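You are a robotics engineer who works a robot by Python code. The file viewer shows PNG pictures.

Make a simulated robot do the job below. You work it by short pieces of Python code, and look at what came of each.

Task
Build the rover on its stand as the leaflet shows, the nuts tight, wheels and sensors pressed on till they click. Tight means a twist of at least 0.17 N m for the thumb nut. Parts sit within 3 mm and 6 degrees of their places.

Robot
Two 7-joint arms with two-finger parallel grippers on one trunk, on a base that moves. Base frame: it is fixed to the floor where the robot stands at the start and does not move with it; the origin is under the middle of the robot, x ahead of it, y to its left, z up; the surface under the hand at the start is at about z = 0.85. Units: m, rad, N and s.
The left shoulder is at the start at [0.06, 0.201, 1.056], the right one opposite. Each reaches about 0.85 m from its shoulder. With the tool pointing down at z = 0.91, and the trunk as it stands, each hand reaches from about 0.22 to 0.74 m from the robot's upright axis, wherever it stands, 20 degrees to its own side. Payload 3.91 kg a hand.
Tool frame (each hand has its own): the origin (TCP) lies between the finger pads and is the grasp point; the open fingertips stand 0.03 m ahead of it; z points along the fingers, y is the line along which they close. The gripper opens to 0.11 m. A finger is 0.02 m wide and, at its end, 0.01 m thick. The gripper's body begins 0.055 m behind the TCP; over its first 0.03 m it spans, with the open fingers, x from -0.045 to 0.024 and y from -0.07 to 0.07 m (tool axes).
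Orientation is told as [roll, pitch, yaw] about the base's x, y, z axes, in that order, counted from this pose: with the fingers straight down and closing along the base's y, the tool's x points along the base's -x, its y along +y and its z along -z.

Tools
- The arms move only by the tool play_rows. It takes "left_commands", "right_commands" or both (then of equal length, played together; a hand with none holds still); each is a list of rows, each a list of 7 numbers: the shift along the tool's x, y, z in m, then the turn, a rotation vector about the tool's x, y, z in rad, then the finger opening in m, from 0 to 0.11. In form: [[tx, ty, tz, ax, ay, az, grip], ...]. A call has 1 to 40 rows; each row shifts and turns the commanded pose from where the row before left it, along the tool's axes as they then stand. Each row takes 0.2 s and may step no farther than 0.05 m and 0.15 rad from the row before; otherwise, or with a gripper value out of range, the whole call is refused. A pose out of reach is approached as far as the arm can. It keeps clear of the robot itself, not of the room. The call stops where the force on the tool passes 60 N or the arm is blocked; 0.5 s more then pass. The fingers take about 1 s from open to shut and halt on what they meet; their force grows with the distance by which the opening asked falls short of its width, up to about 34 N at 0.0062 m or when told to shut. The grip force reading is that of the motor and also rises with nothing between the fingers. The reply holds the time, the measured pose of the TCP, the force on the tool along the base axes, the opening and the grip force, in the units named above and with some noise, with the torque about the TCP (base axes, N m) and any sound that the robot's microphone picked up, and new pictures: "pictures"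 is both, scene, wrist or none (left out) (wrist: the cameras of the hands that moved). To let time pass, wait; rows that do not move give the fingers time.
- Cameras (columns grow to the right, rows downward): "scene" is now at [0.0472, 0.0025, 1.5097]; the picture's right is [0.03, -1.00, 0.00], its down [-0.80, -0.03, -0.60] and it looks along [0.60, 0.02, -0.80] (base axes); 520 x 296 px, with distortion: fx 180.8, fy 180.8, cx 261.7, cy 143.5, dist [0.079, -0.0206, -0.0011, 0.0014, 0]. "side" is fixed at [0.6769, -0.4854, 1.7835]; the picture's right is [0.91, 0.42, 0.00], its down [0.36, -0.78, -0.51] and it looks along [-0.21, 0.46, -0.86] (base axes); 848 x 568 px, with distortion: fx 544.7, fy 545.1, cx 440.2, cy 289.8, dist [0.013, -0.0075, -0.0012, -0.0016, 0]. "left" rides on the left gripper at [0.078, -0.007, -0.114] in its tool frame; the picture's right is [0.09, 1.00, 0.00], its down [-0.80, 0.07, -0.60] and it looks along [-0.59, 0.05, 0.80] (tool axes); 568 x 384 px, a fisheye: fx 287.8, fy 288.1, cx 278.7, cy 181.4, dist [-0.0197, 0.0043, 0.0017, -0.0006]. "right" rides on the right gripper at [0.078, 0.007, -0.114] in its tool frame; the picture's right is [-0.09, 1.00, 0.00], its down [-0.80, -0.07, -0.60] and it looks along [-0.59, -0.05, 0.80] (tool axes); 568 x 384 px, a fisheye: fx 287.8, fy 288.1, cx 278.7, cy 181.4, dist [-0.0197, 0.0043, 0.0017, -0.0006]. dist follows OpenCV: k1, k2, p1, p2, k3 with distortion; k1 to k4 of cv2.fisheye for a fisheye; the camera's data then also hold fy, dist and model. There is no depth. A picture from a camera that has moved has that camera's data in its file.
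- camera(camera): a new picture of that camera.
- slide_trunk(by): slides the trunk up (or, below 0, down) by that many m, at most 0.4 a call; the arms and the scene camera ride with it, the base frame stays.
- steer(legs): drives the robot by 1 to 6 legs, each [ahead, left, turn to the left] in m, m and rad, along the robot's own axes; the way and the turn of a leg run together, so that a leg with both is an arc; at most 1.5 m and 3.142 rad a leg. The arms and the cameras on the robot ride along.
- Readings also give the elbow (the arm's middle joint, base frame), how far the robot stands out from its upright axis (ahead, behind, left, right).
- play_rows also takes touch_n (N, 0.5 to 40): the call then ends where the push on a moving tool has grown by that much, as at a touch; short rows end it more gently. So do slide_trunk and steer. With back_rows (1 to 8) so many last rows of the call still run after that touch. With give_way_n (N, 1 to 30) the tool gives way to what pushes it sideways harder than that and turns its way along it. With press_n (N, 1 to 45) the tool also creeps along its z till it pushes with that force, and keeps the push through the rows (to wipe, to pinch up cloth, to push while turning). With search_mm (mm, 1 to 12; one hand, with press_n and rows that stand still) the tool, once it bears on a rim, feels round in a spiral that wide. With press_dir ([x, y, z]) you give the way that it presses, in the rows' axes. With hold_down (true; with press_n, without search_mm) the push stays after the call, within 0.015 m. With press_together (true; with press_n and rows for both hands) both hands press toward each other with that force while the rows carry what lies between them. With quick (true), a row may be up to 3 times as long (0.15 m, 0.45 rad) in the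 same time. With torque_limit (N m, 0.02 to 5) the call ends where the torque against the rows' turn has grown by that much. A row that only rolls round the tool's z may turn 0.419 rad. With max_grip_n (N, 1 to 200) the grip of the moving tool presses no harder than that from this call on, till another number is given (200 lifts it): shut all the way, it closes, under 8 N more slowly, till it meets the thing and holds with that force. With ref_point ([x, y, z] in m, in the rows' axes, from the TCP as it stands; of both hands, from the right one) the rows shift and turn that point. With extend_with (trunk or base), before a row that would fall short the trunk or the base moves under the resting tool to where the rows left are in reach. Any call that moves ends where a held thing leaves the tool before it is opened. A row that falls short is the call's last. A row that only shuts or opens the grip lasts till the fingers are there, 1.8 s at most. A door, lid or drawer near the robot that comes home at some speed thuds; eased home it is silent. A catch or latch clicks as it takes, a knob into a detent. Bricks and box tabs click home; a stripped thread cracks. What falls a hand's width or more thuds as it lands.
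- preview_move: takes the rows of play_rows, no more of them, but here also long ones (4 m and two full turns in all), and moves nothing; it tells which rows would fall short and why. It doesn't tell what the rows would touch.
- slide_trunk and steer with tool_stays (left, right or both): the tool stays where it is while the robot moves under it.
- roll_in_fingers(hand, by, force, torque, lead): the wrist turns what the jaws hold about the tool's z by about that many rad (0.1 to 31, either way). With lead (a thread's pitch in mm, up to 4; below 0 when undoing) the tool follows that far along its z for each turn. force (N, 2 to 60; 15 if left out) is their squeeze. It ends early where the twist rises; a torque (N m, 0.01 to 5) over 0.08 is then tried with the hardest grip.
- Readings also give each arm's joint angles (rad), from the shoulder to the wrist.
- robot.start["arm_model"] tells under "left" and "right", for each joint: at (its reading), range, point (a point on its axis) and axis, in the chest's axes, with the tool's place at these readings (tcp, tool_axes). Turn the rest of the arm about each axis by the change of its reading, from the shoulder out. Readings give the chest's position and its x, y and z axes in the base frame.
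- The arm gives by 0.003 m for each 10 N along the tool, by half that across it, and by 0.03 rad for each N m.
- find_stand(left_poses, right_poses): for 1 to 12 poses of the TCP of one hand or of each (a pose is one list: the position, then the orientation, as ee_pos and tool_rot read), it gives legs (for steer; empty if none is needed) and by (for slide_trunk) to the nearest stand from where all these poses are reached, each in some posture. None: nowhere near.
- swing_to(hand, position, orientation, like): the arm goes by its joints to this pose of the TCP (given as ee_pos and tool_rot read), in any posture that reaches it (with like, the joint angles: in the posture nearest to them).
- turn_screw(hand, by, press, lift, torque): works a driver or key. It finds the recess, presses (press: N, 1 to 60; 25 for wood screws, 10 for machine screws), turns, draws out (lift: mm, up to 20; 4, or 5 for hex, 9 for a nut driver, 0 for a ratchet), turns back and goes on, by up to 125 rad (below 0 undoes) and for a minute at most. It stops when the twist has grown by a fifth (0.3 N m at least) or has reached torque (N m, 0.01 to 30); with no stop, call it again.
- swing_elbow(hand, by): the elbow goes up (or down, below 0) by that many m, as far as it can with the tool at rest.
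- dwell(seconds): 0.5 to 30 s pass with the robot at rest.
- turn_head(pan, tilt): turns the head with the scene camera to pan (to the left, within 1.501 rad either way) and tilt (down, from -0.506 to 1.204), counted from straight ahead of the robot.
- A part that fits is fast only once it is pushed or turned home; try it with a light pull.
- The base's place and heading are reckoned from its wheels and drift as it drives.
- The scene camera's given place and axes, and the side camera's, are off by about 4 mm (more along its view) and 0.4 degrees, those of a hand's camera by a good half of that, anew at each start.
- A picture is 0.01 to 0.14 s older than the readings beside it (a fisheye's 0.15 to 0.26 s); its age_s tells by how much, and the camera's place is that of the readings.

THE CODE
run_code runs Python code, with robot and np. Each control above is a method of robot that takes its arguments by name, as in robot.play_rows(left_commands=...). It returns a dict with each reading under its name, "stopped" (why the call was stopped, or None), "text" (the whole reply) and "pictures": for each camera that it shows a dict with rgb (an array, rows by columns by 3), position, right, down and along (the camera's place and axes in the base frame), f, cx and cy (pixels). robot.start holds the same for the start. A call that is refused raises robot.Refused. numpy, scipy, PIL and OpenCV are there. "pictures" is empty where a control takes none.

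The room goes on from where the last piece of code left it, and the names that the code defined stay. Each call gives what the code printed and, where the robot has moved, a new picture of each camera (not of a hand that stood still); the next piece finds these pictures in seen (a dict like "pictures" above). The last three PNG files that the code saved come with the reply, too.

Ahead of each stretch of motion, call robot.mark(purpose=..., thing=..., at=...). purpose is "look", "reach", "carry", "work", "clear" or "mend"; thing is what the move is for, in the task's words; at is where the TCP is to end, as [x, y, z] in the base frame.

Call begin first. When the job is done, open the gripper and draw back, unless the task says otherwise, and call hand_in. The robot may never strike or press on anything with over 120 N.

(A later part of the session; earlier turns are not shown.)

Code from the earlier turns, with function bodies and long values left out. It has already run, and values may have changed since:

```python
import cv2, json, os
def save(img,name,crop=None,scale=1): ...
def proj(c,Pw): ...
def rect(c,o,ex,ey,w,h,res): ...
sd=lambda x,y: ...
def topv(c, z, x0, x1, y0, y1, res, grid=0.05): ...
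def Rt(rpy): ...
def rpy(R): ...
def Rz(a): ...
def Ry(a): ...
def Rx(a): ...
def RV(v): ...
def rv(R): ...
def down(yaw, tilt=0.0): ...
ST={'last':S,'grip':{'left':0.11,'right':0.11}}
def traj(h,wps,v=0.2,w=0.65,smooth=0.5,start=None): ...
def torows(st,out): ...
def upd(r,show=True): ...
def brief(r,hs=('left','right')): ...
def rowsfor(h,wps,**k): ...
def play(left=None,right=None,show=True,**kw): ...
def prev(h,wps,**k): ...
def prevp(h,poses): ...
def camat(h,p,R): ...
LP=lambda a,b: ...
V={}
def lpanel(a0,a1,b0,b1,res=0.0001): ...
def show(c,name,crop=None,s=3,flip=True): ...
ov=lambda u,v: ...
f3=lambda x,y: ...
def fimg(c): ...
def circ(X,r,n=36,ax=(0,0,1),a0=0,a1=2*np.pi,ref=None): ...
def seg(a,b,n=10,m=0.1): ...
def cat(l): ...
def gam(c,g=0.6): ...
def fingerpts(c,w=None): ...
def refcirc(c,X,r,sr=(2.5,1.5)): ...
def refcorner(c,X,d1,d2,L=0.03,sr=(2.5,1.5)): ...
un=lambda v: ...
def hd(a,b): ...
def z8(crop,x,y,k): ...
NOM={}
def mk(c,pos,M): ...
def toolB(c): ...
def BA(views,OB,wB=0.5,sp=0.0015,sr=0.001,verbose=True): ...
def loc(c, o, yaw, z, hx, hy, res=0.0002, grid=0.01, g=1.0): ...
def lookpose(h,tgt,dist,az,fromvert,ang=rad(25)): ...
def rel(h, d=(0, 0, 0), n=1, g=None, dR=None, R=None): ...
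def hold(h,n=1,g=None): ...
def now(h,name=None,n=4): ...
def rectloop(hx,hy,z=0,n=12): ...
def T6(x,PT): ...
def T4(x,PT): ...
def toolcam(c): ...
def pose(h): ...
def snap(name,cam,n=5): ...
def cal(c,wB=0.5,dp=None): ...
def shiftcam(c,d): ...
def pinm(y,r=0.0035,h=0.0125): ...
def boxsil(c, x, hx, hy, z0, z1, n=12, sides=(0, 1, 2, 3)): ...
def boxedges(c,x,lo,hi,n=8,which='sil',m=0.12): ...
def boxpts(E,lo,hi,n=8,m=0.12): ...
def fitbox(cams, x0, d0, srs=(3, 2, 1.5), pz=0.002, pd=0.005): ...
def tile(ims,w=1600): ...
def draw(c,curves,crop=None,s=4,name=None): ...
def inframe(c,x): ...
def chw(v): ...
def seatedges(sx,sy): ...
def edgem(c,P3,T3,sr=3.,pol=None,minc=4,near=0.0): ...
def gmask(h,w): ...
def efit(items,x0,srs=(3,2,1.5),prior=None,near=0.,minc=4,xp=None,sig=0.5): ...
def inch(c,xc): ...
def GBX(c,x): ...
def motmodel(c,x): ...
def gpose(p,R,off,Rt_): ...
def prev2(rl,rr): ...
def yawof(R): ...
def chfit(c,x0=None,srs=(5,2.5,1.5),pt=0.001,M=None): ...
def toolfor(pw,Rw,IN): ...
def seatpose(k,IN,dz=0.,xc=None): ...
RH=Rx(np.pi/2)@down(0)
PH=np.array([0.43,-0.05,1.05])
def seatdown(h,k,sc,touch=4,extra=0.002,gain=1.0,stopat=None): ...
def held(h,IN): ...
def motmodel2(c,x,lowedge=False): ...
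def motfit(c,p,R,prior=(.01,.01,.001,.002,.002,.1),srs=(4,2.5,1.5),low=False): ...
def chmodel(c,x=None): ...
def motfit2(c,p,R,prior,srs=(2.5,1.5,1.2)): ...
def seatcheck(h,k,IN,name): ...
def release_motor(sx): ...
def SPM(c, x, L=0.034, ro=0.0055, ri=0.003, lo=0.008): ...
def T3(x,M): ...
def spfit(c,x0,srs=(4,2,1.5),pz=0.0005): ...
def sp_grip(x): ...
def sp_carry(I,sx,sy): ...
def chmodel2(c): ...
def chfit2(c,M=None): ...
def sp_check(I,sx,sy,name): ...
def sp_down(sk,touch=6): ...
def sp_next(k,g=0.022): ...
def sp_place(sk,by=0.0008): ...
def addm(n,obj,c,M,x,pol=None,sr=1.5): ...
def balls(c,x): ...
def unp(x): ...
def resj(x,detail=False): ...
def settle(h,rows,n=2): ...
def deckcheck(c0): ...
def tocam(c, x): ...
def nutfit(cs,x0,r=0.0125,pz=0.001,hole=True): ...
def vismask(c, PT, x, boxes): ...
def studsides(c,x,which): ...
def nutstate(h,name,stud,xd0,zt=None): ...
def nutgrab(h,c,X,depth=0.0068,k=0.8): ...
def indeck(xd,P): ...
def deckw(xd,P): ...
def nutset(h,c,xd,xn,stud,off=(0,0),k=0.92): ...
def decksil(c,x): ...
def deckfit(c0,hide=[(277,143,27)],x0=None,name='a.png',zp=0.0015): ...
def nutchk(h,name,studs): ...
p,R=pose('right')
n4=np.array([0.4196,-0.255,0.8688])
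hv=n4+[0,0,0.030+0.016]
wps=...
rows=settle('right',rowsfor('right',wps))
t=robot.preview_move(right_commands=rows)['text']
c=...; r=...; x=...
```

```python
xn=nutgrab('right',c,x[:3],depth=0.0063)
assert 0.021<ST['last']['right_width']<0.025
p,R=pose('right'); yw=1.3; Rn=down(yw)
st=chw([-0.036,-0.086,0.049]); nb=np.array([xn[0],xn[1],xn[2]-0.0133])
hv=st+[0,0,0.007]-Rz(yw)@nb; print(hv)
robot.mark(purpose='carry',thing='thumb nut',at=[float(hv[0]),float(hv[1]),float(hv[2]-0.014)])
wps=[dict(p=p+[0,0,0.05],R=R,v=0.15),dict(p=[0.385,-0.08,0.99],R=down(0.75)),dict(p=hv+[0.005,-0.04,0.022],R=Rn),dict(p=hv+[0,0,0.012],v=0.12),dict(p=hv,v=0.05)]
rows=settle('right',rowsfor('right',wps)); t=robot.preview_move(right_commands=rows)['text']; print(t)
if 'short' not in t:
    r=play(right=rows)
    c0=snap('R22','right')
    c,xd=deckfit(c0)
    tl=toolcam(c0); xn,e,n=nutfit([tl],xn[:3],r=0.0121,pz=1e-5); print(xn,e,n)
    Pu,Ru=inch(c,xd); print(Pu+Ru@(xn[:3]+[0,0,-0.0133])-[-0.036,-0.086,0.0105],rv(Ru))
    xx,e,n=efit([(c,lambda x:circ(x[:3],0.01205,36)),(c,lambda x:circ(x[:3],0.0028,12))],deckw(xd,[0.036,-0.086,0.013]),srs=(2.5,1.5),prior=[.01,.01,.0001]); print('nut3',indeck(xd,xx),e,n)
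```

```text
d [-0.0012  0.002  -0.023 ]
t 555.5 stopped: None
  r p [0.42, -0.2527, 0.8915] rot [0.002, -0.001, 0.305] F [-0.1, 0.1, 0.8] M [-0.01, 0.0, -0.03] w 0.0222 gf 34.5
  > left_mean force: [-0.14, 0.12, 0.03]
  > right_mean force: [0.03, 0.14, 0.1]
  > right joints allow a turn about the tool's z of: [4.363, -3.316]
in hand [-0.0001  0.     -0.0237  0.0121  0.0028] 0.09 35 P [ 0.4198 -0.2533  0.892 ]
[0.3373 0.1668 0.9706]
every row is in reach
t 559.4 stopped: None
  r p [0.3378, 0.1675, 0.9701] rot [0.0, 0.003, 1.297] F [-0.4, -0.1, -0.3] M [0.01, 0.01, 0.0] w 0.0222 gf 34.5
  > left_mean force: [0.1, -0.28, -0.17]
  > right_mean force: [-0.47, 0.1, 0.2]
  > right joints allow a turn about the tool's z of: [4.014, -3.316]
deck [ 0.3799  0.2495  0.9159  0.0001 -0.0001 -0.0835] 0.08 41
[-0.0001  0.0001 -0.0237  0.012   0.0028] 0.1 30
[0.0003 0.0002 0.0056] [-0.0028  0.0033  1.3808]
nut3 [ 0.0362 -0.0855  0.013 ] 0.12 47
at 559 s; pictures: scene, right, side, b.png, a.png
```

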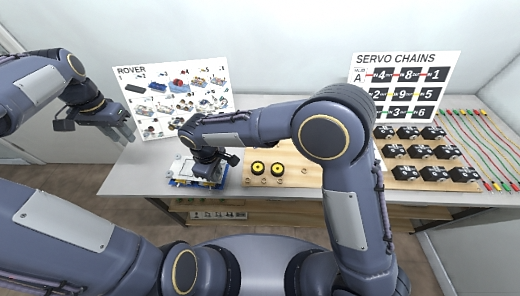

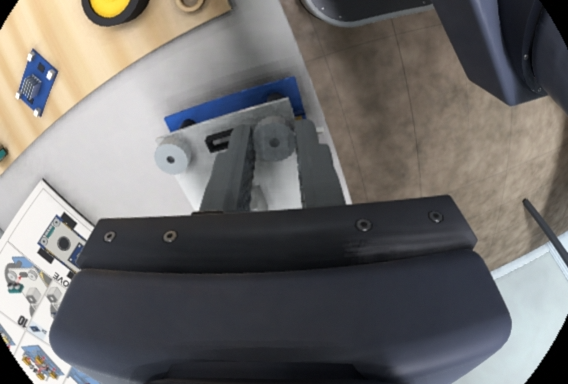

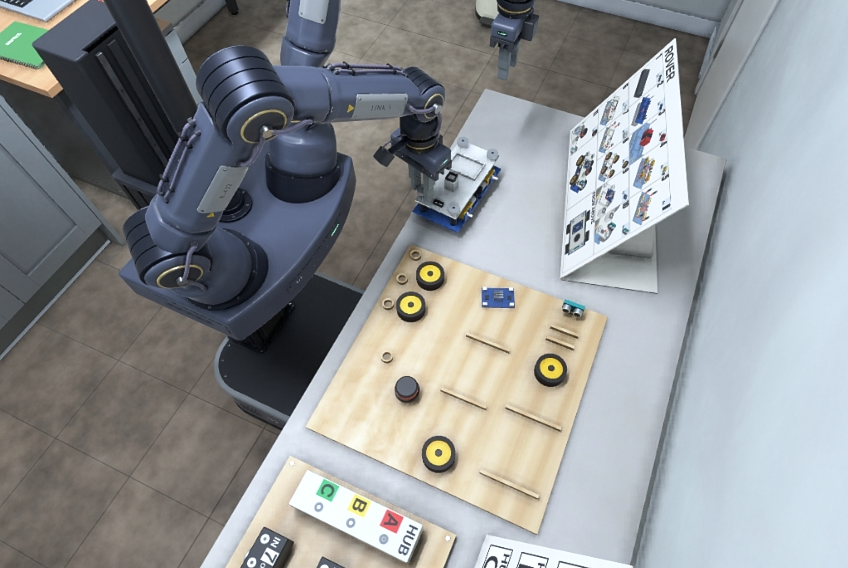

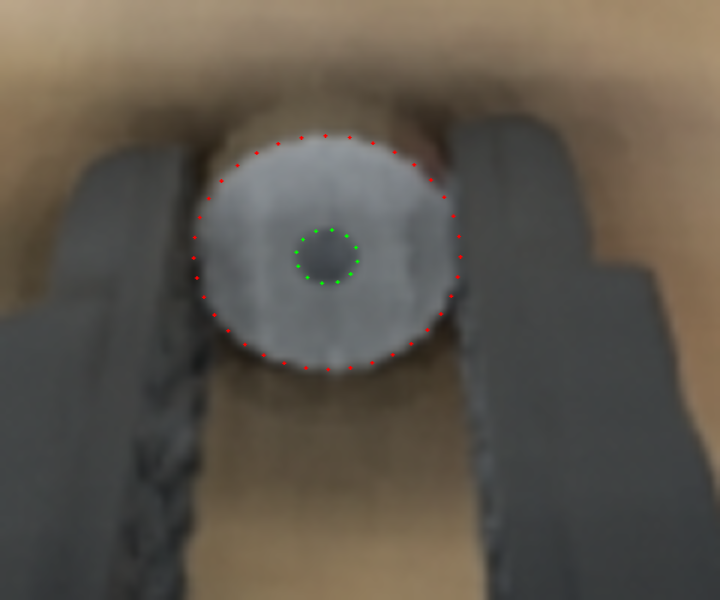

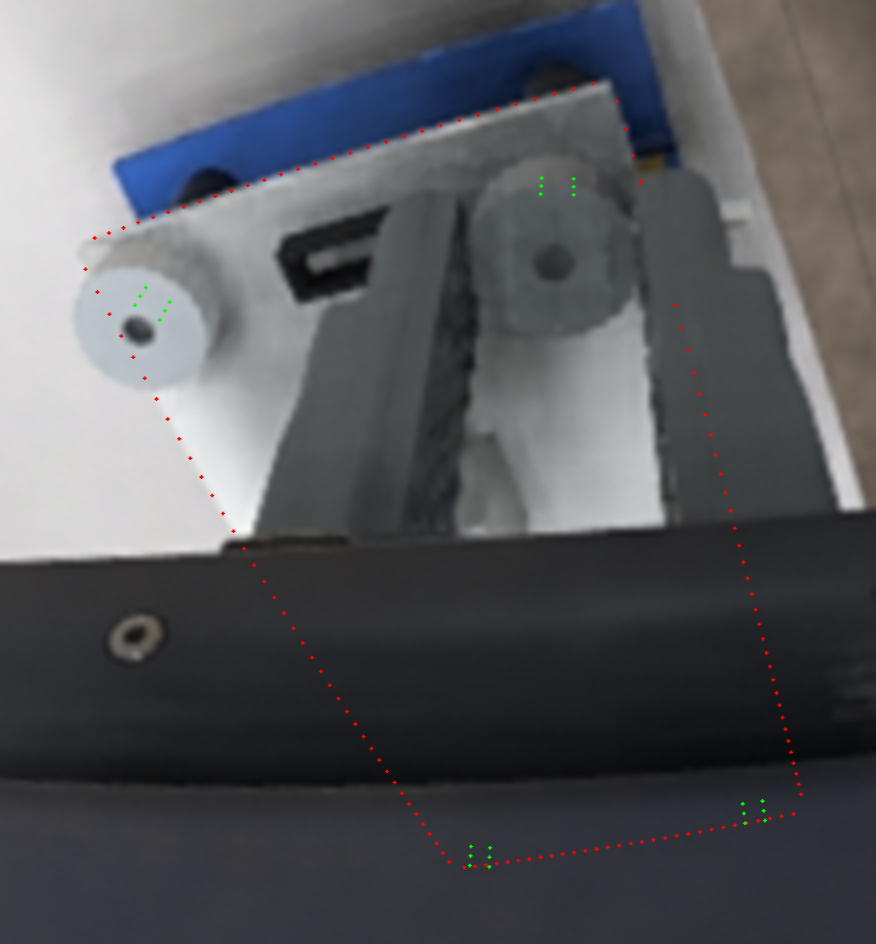

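```python
def nutset2(h,c,xd,xn,stud,off=(0,0),k=0.92,tn=6):
    nb=xn[:3]+[0,0,-0.0133]; Pu,Ru=inch(c,xd); Rd=RV(xd[3:])
    tilt=np.cross(Ru[:,2],[0,0,1.]); Ru2=RV(tilt)@Ru
    err=Pu+Ru2@nb-[stud[0]*0.036+off[0],stud[1]*0.086+off[1],0.0105]; print('err',err,'tilt',tilt)
    d=Rd@np.array([-err[0]*k,-err[1]*k,-0.002])
    rows=rel(h,d,1,dR=Rd@tilt)+rel(h,[0,0,-(err[2]-0.002+0.0082)],7)
    r=play(**{h:settle(h,rows)},touch_n=tn)
    c0=snap('tmp',h); c,xd=deckfit(c0,x0=xd); tl=toolcam(c0); xn,e,n=nutfit([tl],xn[:3],r=0.0121,pz=1e-5); print(xn,e,n)
    Pu,Ru=inch(c,xd); print('now',Pu+Ru@(xn[:3]+[0,0,-0.0133])-[stud[0]*0.036,stud[1]*0.086,0.0105],rv(Ru))
    return c,xd,xn
c,xd,xn=nutset2('right',c,xd,xn,(-1,-1),(0.0001,0.0003))
```

```text
err [0.0002 0.0001 0.0056] tilt [ 0.0039 -0.0007  0.    ]
t 561.6 stopped: None
  r p [0.3372, 0.1674, 0.9553] rot [-0.008, -0.006, 1.297] F [-1.2, -0.4, 0.5] M [-0.03, -0.05, 0.03] w 0.0222 gf 33.8
  > left_mean force: [-0.02, -0.03, 0.1]
  > right_mean force: [-0.46, -0.35, -0.38]
  > right joints allow a turn about the tool's z of: [4.014, -3.316]
deck [ 0.3808  0.2499  0.9154  0.0003 -0.0001 -0.0834] 0.08 36
[-0.      0.0002 -0.0237  0.0119  0.0027] 0.12 31
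now [-0.0002  0.0005 -0.0073] [-0.0029 -0.0097  1.3804]
at 562 s; pictures: scene, right, side, a.png
```

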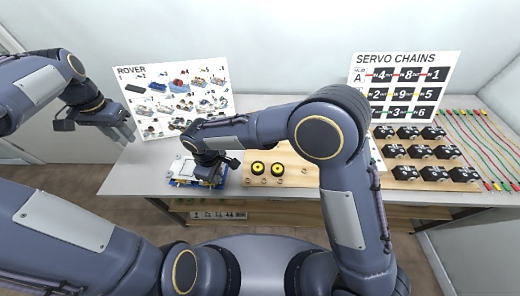

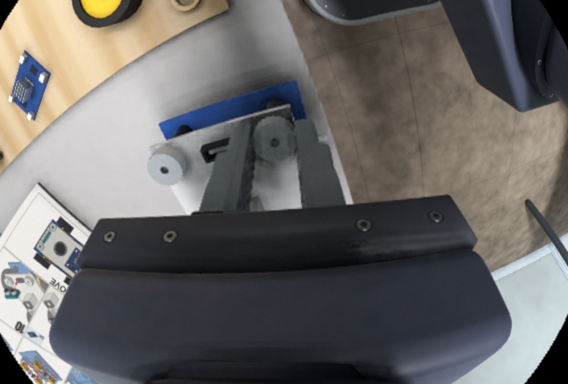

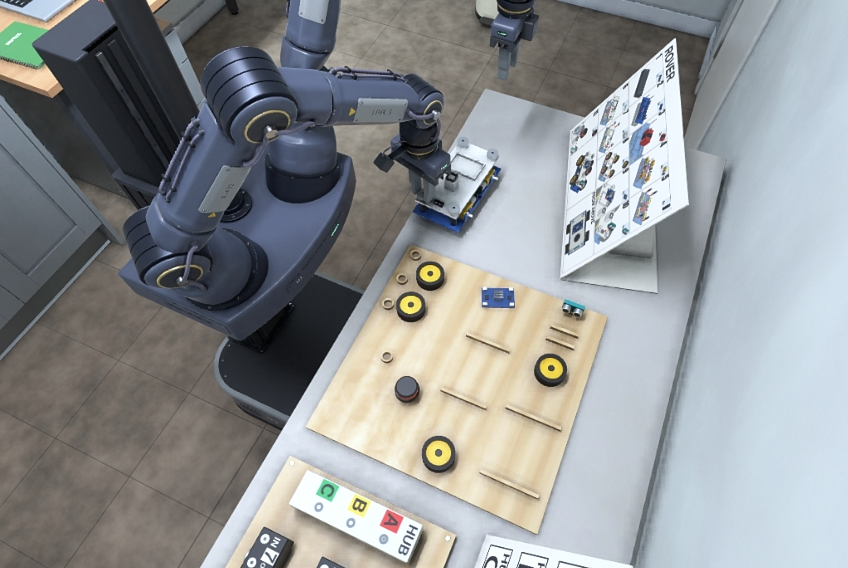

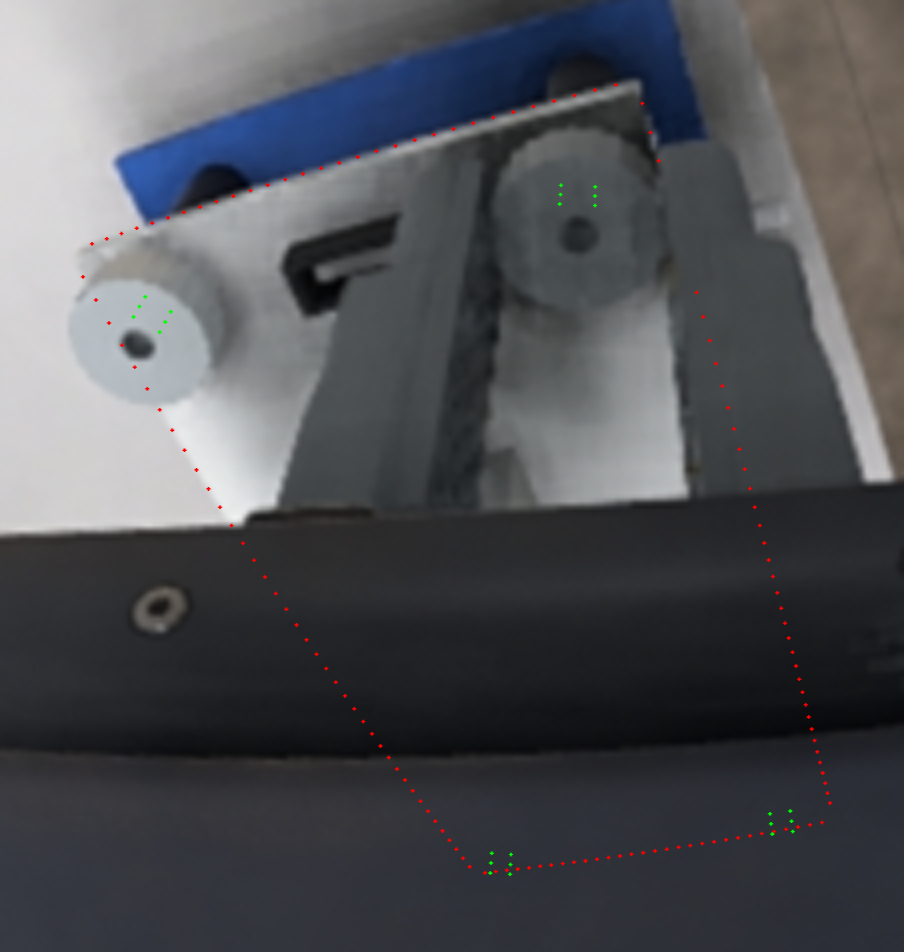

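```python
p,R=pose('right')
robot.mark(purpose='work',thing='thumb nut',at=[float(p[0]),float(p[1]),float(p[2]-0.003)])
r=robot.roll_in_fingers(hand='right',by=31,force=15,torque=0.25,lead=0.8); upd(r); ST['grip']['right']=float(r['right_width'])
print(r['right_joint angles'])
c,xd,xn=nutchk('right','R23',[(-1,-1)])
```

```text
t 629.2 stopped: None
  l p [0.401, 0.4408, 1.0777] rot [-0.004, -0.001, -0.006] F [-0.6, 0.2, 0.6] M [0.01, 0.0, -0.01] w 0.036 gf 0.0
  r p [0.3381, 0.1678, 0.9547] rot [-0.008, 0.0, -2.364] F [-0.9, 1.0, 0.1] M [0.02, -0.02, 0.04] w 0.0357 gf 0.1
  > left_mean force: [-0.1, -0.39, 0.09]
  > right_mean force: [-0.06, -0.1, -0.2]
  > fingers rolled: 22.515
  > strokes: 8
[-1.374, 1.037, -0.691, 1.517, 0.429, 1.059, 2.978]
deck [ 0.3815  0.2505  0.9161  0.0001 -0.0001 -0.0821] 0.07 40
in hand [ 0.0002  0.0004 -0.0256] 0.17 45
(-1, -1) [-0.036  -0.0864  0.0129] 0.2 43
tip above deck 0.008549816604481092
at 629 s; pictures: scene, right, side, b.png, a.png
```

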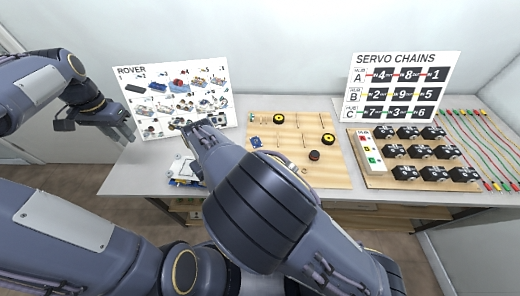

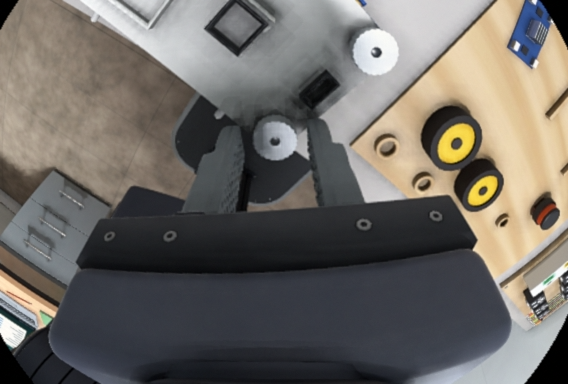

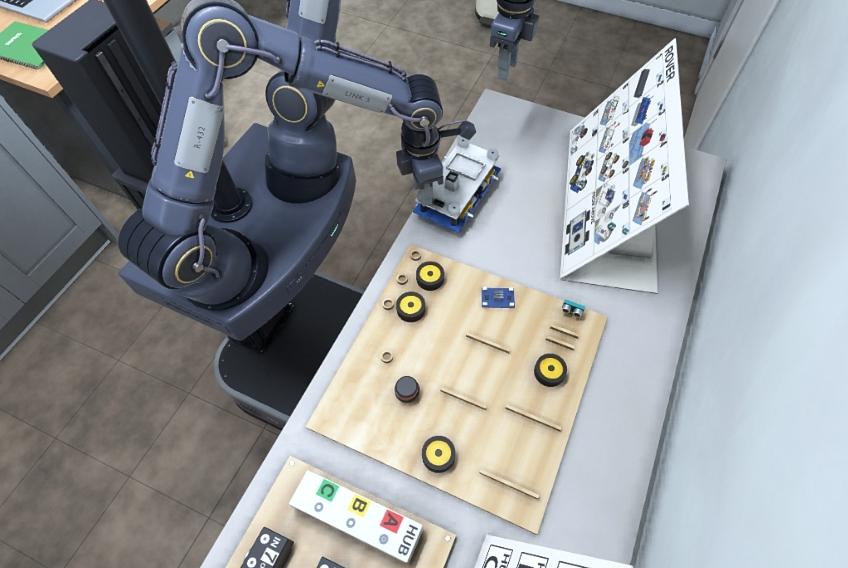

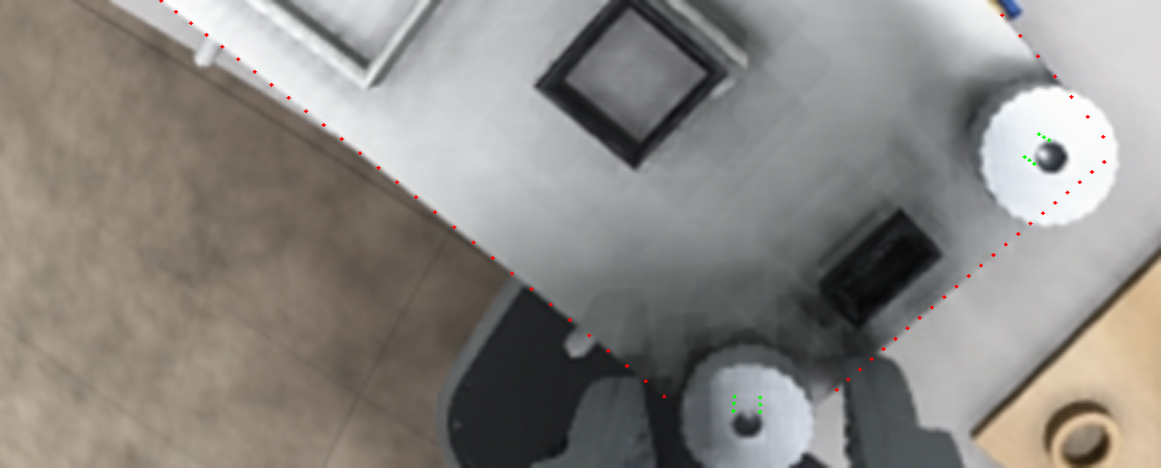

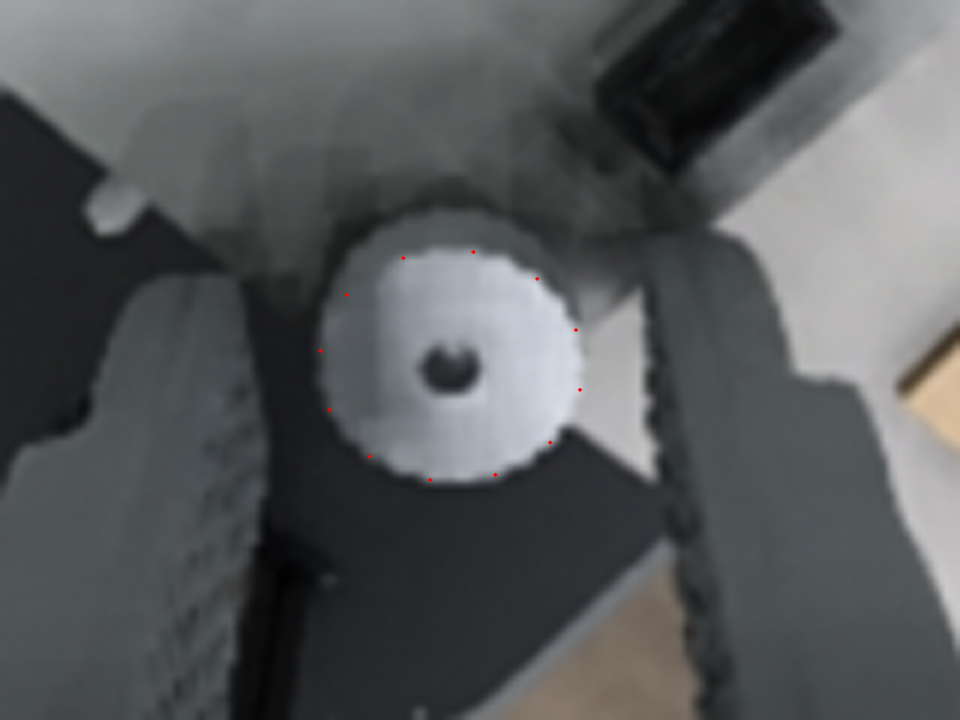

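```python
r=robot.roll_in_fingers(hand='right',by=12,force=15,torque=0.25,lead=0.8); upd(r); ST['grip']['right']=float(r['right_width'])
print(r['right_joint angles'])
c,xd,xn=nutchk('right','R24',[(-1,-1)])
print(RH,PH); print(NOM)
```

```text
t 663.9 stopped: the twist at the wrist rose to the torque asked for
  l p [0.401, 0.4409, 1.0777] rot [-0.004, -0.001, -0.006] F [0.2, -0.8, 0.1] M [0.02, -0.04, 0.0] w 0.036 gf 0.1
  r p [0.3371, 0.1671, 0.9533] rot [-0.004, 0.005, -1.248] F [0.4, 0.3, -0.1] M [-0.01, 0.0, -0.01] w 0.0361 gf 0.0
  > left_mean force: [-0.09, -0.26, 0.02]
  > right_mean force: [0.4, -0.34, -0.38]
  > fingers rolled: 5.079
  > strokes: 4
  > stopped: the twist at the wrist rose to the torque asked for
[-1.216, 0.951, -0.422, 1.518, 0.161, 1.009, 2.054]
deck [ 0.3813  0.2499  0.9146  0.0001  0.0002 -0.0811] 0.06 47
in hand [ 0.0004  0.0005 -0.0261] 0.14 45
(-1, -1) [-0.0357 -0.0865  0.0125] 0.16 45
tip above deck 0.009093799515015086
[[-1.  0.  0.]
 [ 0.  0.  1.]
 [ 0.  1. -0.]] [ 0.43 -0.05  1.05]
{'left': (array([ 0.078, -0.007, -0.114]), array([[ 0.0883, -0.8007, -0.5926],
       [ 0.9961,  0.071 ,  0.0526],
       [-0.    , -0.5949,  0.8038]])), 'right': (array([ 0.078,  0.007, -0.114]), array([[-0.0883, -0.8007, -0.5926],
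       [ 0.9961, -0.071 , -0.0526],
       [ 0.    , -0.5949,  0.8038]]))}
at 664 s; pictures: scene, right, side, b.png, a.png
```

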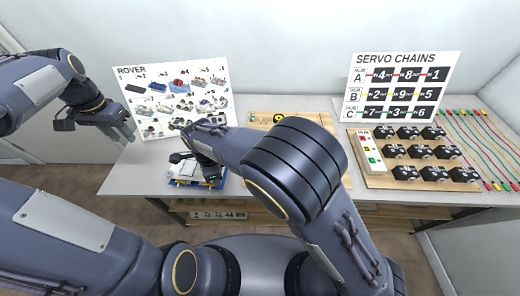

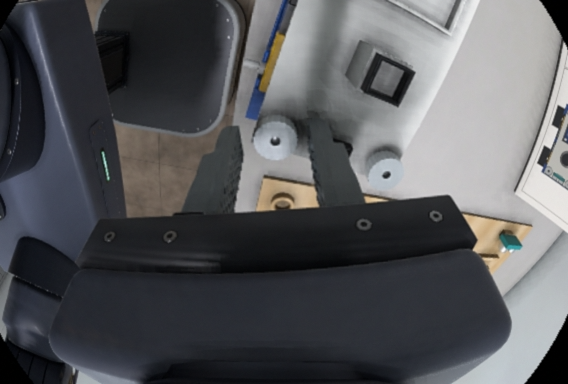

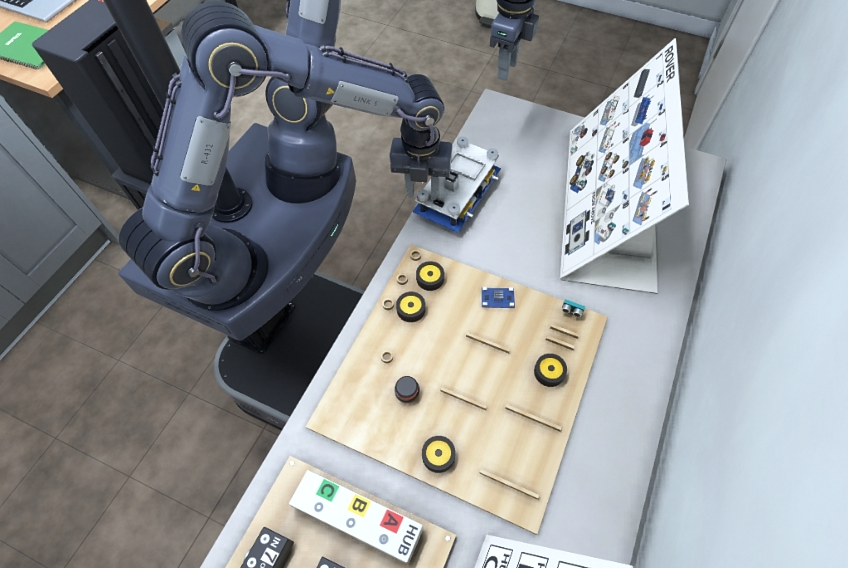

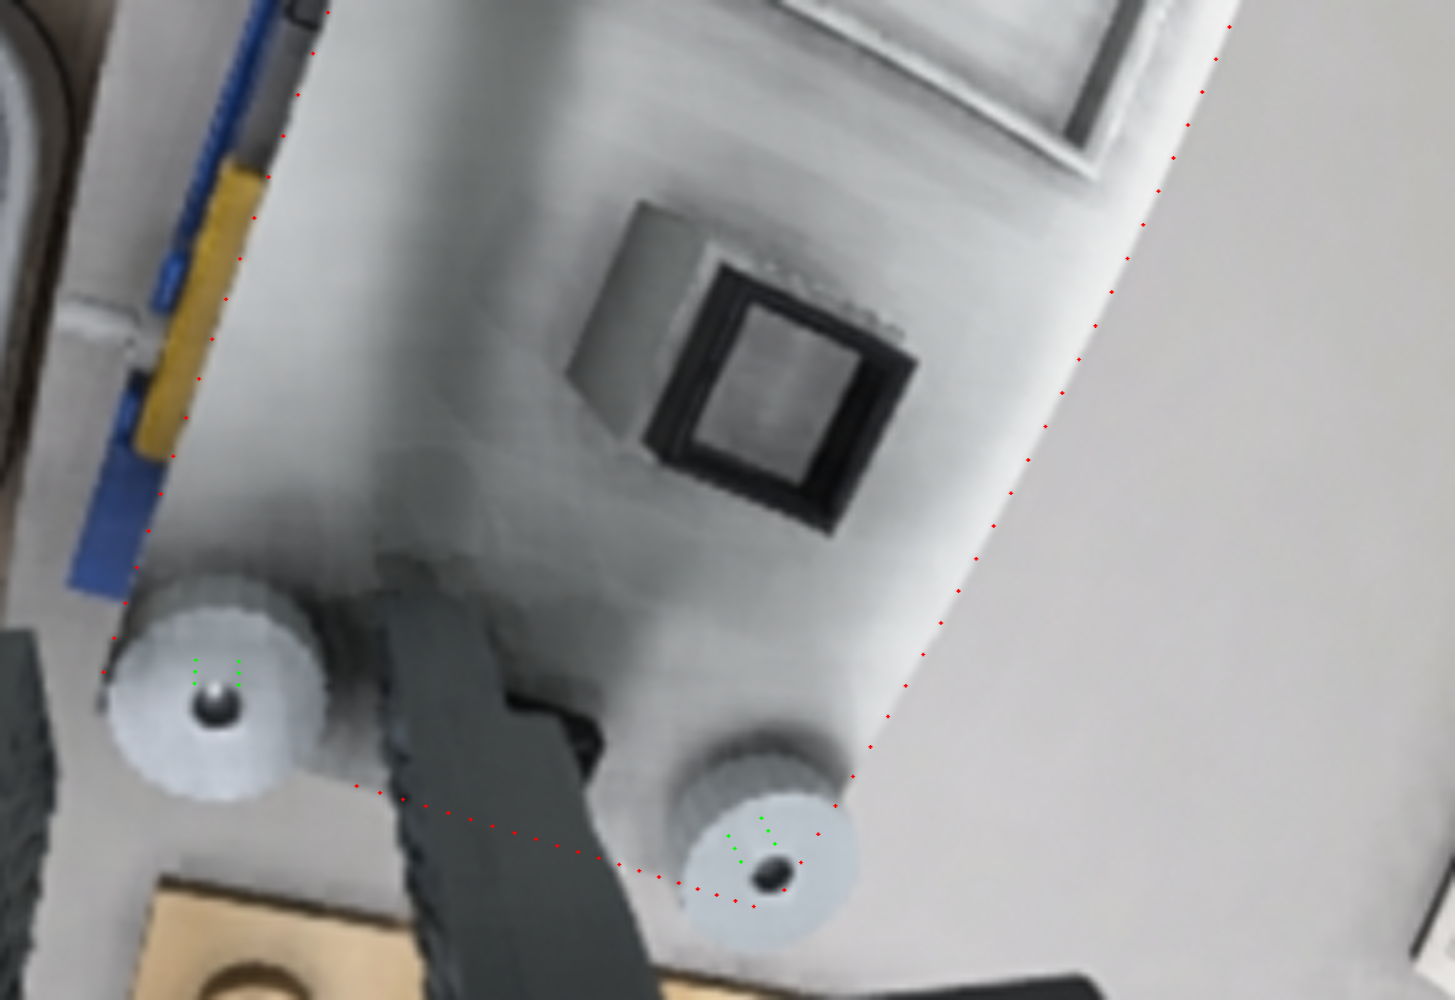

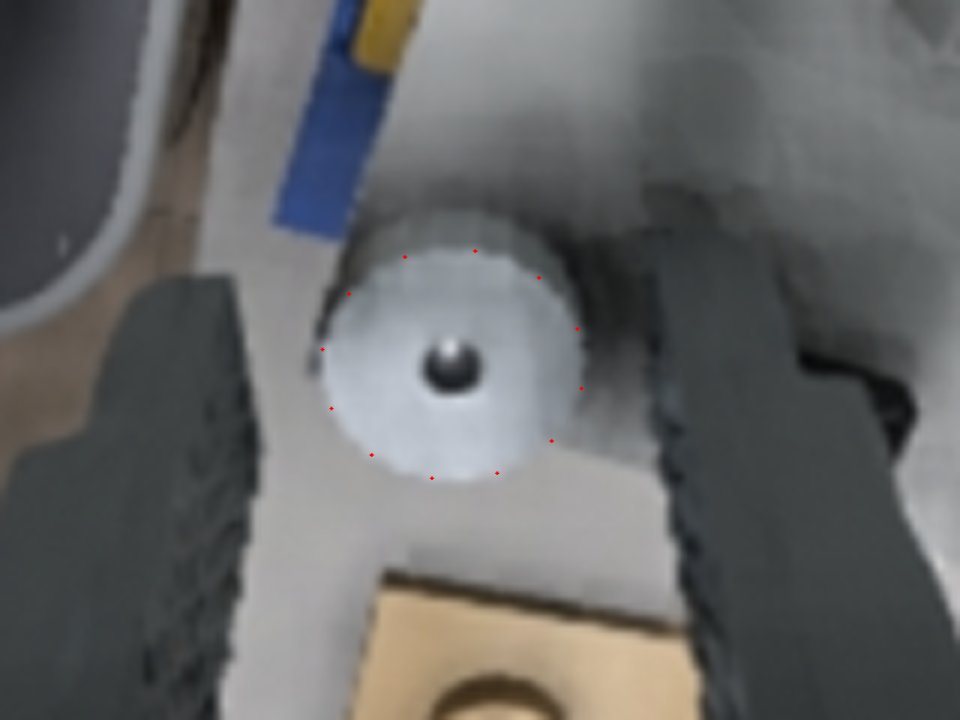

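```python
W1=np.array([0.418,0.031,0.876]); ims=[]
for k,v in V.items():
    if not isinstance(v,dict) or v.get('cam') not in('left','right') or k.startswith('dk') or 'tp' not in v or k=='tmp': continue
    cc=cal(v); d=W1-cc['position']
    if d@cc['along']<0.05: continue
    u,w=proj(cc,W1[None])[0]; D=np.linalg.norm(d); rp=int(0.04/D*288)
    if rp<u<568-rp and rp*0.7<w<384-rp and D<0.28 and not gmask(v['cam'],v.get('w',0.11))[int(w)-rp//2:int(w)+rp//2,int(u)-rp//2:int(u)+rp//2].any():
        ang=np.degrees(np.arccos(-d[2]/D)); print(k,round(D,3),round(ang))
        im=draw(gam(cc,0.6),[],(int(u)-rp,int(w)-rp,int(u)+rp,int(w)+rp),4); im=cv2.resize(im,(380,380*im.shape[0]//im.shape[1])); cv2.putText(im,k,(3,14),0,0.5,(255,0,0),1); ims.append(im)
save(tile(ims[:16],1600),'a.png')
```

```text
R13 0.275 49
R14 0.275 48
Lsp_sp2 0.181 24
R23 0.265 44
at 664 s; pictures: a.png
```

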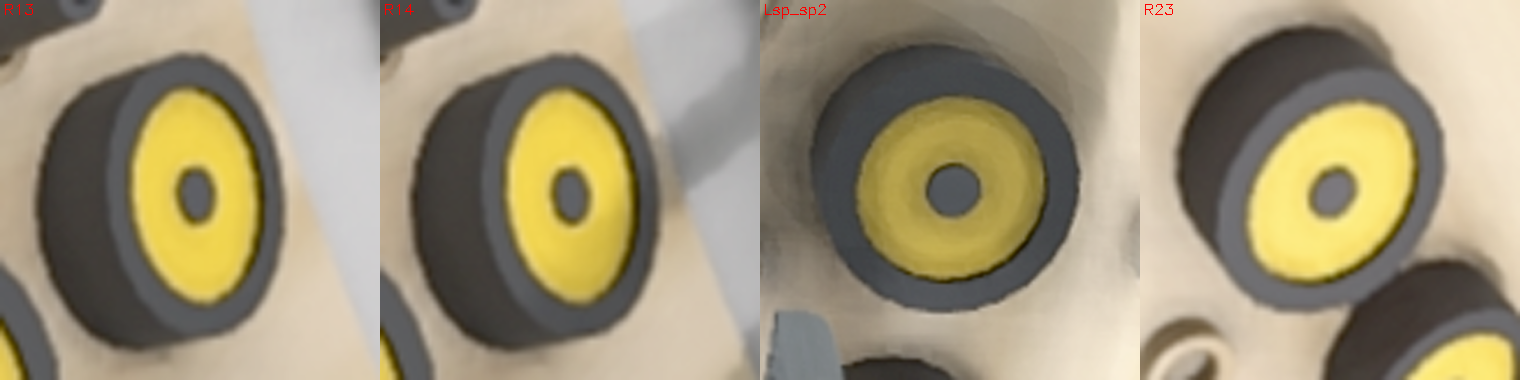

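```python
p,R=pose('right')
hv=W1+[0,0,0.030+0.014]
robot.mark(purpose='reach',thing='wheel',at=[0.418,0.031,0.893])
wps=[dict(p=p+[0,0,0.035],R=R,g=0.036,v=0.12),dict(p=[0.39,0.075,0.99],R=down(-0.7),g=0.074),dict(p=hv+[0,0,0.025],R=down(-0.4)),dict(p=hv,v=0.08)]
rows=settle('right',rowsfor('right',wps)); t=robot.preview_move(right_commands=rows)['text']; print(t)
if 'short' not in t:
    r=play(right=rows)
    c0=snap('R25','right'); c=cal(c0)
    draw(gam(c,0.7),[circ(W1,0.029,18),circ(W1-[0,0,0.002],0.0202,12)],(170,40,390,210),6,'a.png');
```

```text
every row is in reach
t 667.5 stopped: None
  r p [0.4165, 0.0307, 0.9197] rot [0.0, 0.002, -0.402] F [-0.2, -0.1, -0.4] M [-0.03, 0.0, 0.01] w 0.0744 gf 0.1
  > left_mean force: [0.04, 0.12, 0.17]
  > right_mean force: [0.22, -0.06, -0.17]
  > right joints allow a turn about the tool's z of: [2.793, -4.712]
at 667 s; pictures: scene, right, side, a.png
```

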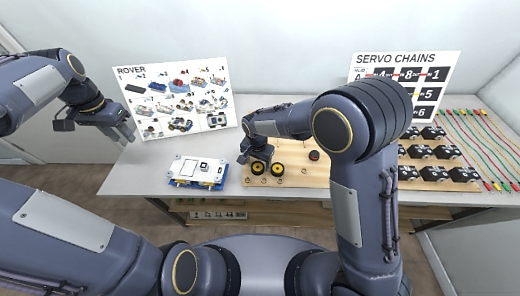

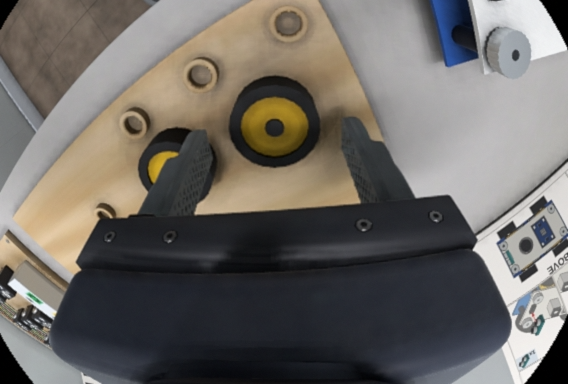

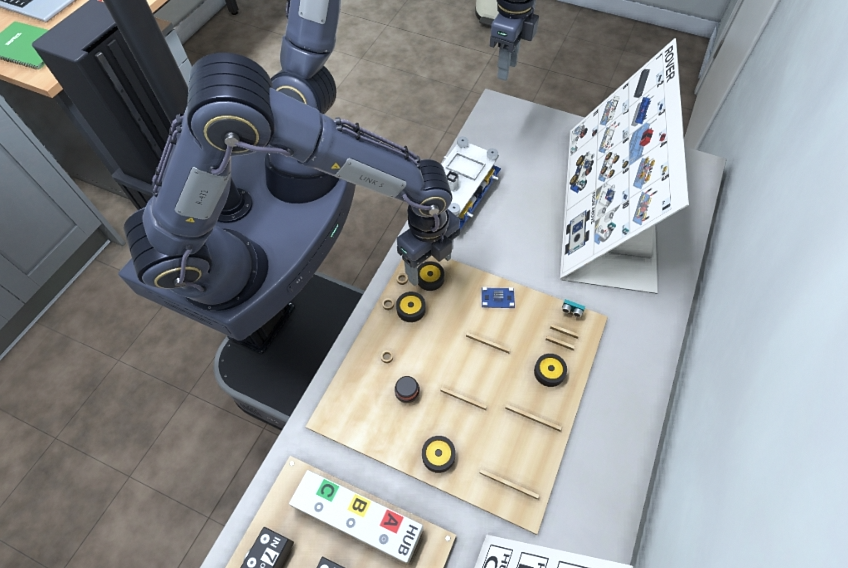

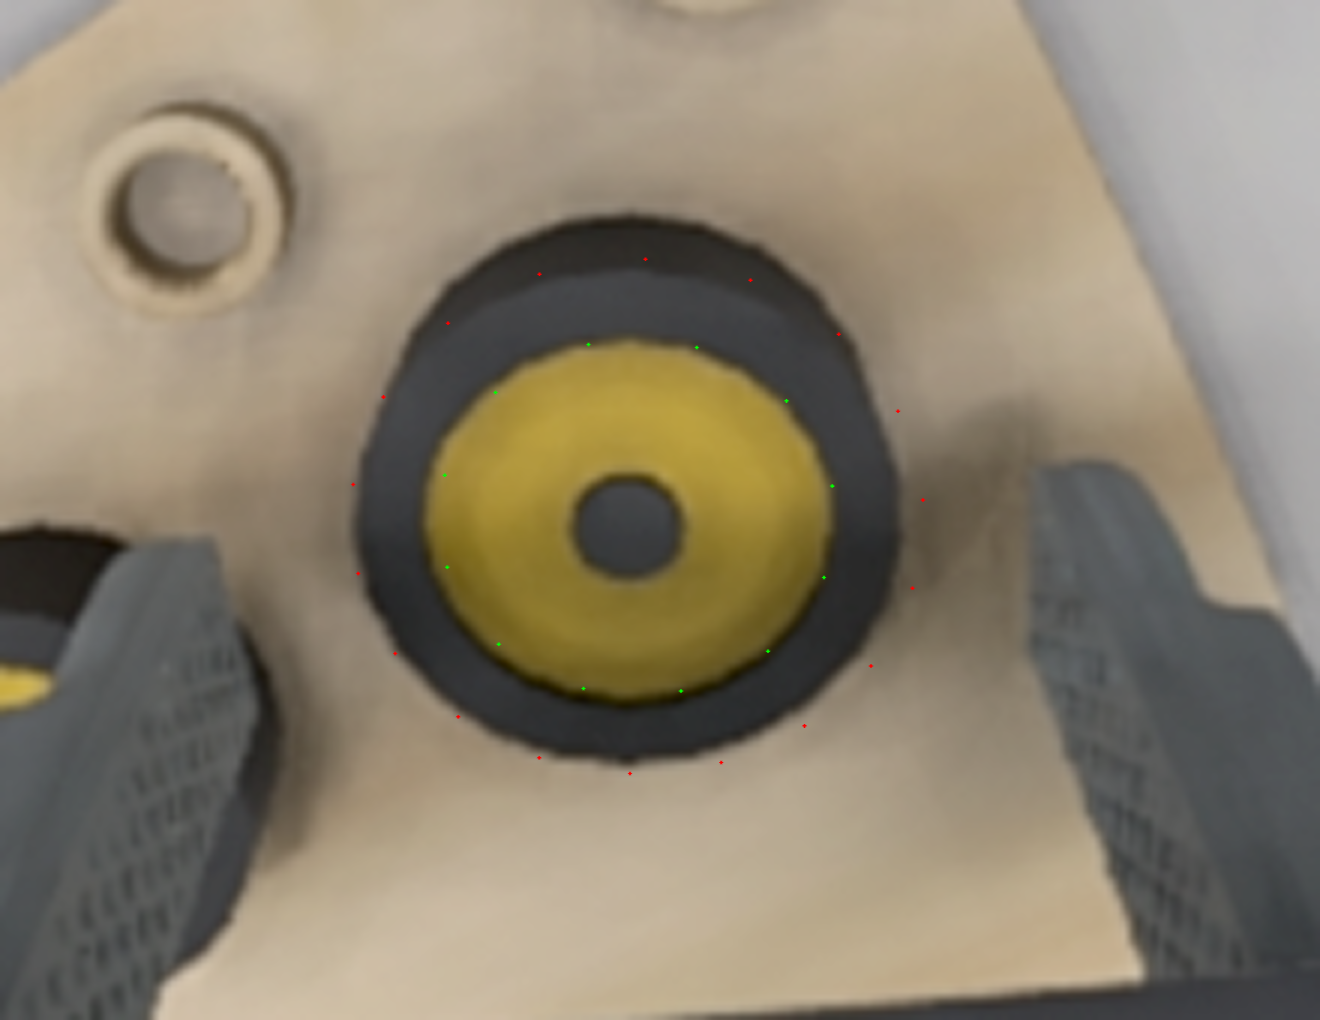

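```python
WP=dict(R=0.0278,W=0.020,ri=0.0208,rec=0.002,rh=0.0055,hh=0.0)
def wheelparts(c,o,a):
    # angular layout is fixed from the start guess; returns list of (kind, angles)
    a=un(np.array(a,float)); d=c['position']-o; h=d@a; e1=un(d-h*a); rho=d@e1
    return e1,h,rho
def wcirc(o,a,e1,r,z,a0,a1,n): return circ(o+a*z,r,n,ax=a,a0=a0,a1=a1,ref=e1)
def wheelitems(c,o0,a0,get):
    e1,h,rho=wheelparts(c,np.array(o0,float),a0); it=[]; al=np.arccos(min(1,0.028/max(rho,1e-6)))
    def mkf(key,zk,b0,b1,n):
        def f(x):
            o,a,P=get(x); z={'0':0,'W':-P['W'],'rec':-P['rec'],'hh':P['hh']}[zk]
            return wcirc(o,a,e1,P[key],z,b0,b1,n)
        return f
    if h>0:
        it.append((c,mkf('R','0',al+0.05,2*np.pi-al-0.05,40)))
        if al>0.3: it.append((c,mkf('R','W',-al+0.1,al-0.1,20)))
        it.append((c,mkf('ri','0',-1.4,1.4,20),'yellow')); it.append((c,mkf('ri','rec',np.pi-1.4,np.pi+1.4,20),'yellow'))
        it.append((c,mkf('rh','hh',np.pi-1.5,np.pi+1.5,8),'yellow')); it.append((c,mkf('rh','rec',-1.5,1.5,8),'yellow'))
    return it
keys=['R25','Lsp_sp2','R23','R13','L43']; cs=[cal(V[k]) for k in keys]; names=list(WP)
def getter(i): return lambda x:(x[:3]+x[9+3*i:12+3*i],np.array([0,0,1.]),dict(zip(names,x[3:9])))
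x0=np.r_[W1-[0,0.001,0],[WP[k] for k in names],np.zeros(3*len(cs))]
items=sum([wheelitems(cc,W1,[0,0,1],getter(i)) for i,cc in enumerate(cs)],[])
x,e,n=efit(items,x0,srs=(4,2.5,1.5),prior=[.01]*3+[.003]*6+[.001,.001,.0006]*len(cs)); print(x[:3],dict(zip(names,np.round(x[3:9],5))),e,n); print(x[9:].reshape(-1,3))
ims=[draw(gam(cc,0.7),[it[1](x) for it in items if it[0] is cc],None,5) for cc in cs]
save(tile(ims,1800),'a.png')
```

```text
[0.4178 0.0312 0.8772] {'R': np.float64(0.02766), 'W': np.float64(0.02138), 'ri': np.float64(0.02033), 'rec': np.float64(0.00202), 'rh': np.float64(0.0058), 'hh': np.float64(-0.00123)} 0.1 534
[[-0.0006 -0.0008 -0.0003]
 [ 0.0006  0.0001 -0.0003]
 [ 0.0002  0.0001  0.0004]
 [-0.      0.0001  0.0002]
 [-0.0002  0.0006  0.0001]]
at 667 s; pictures: a.png
```

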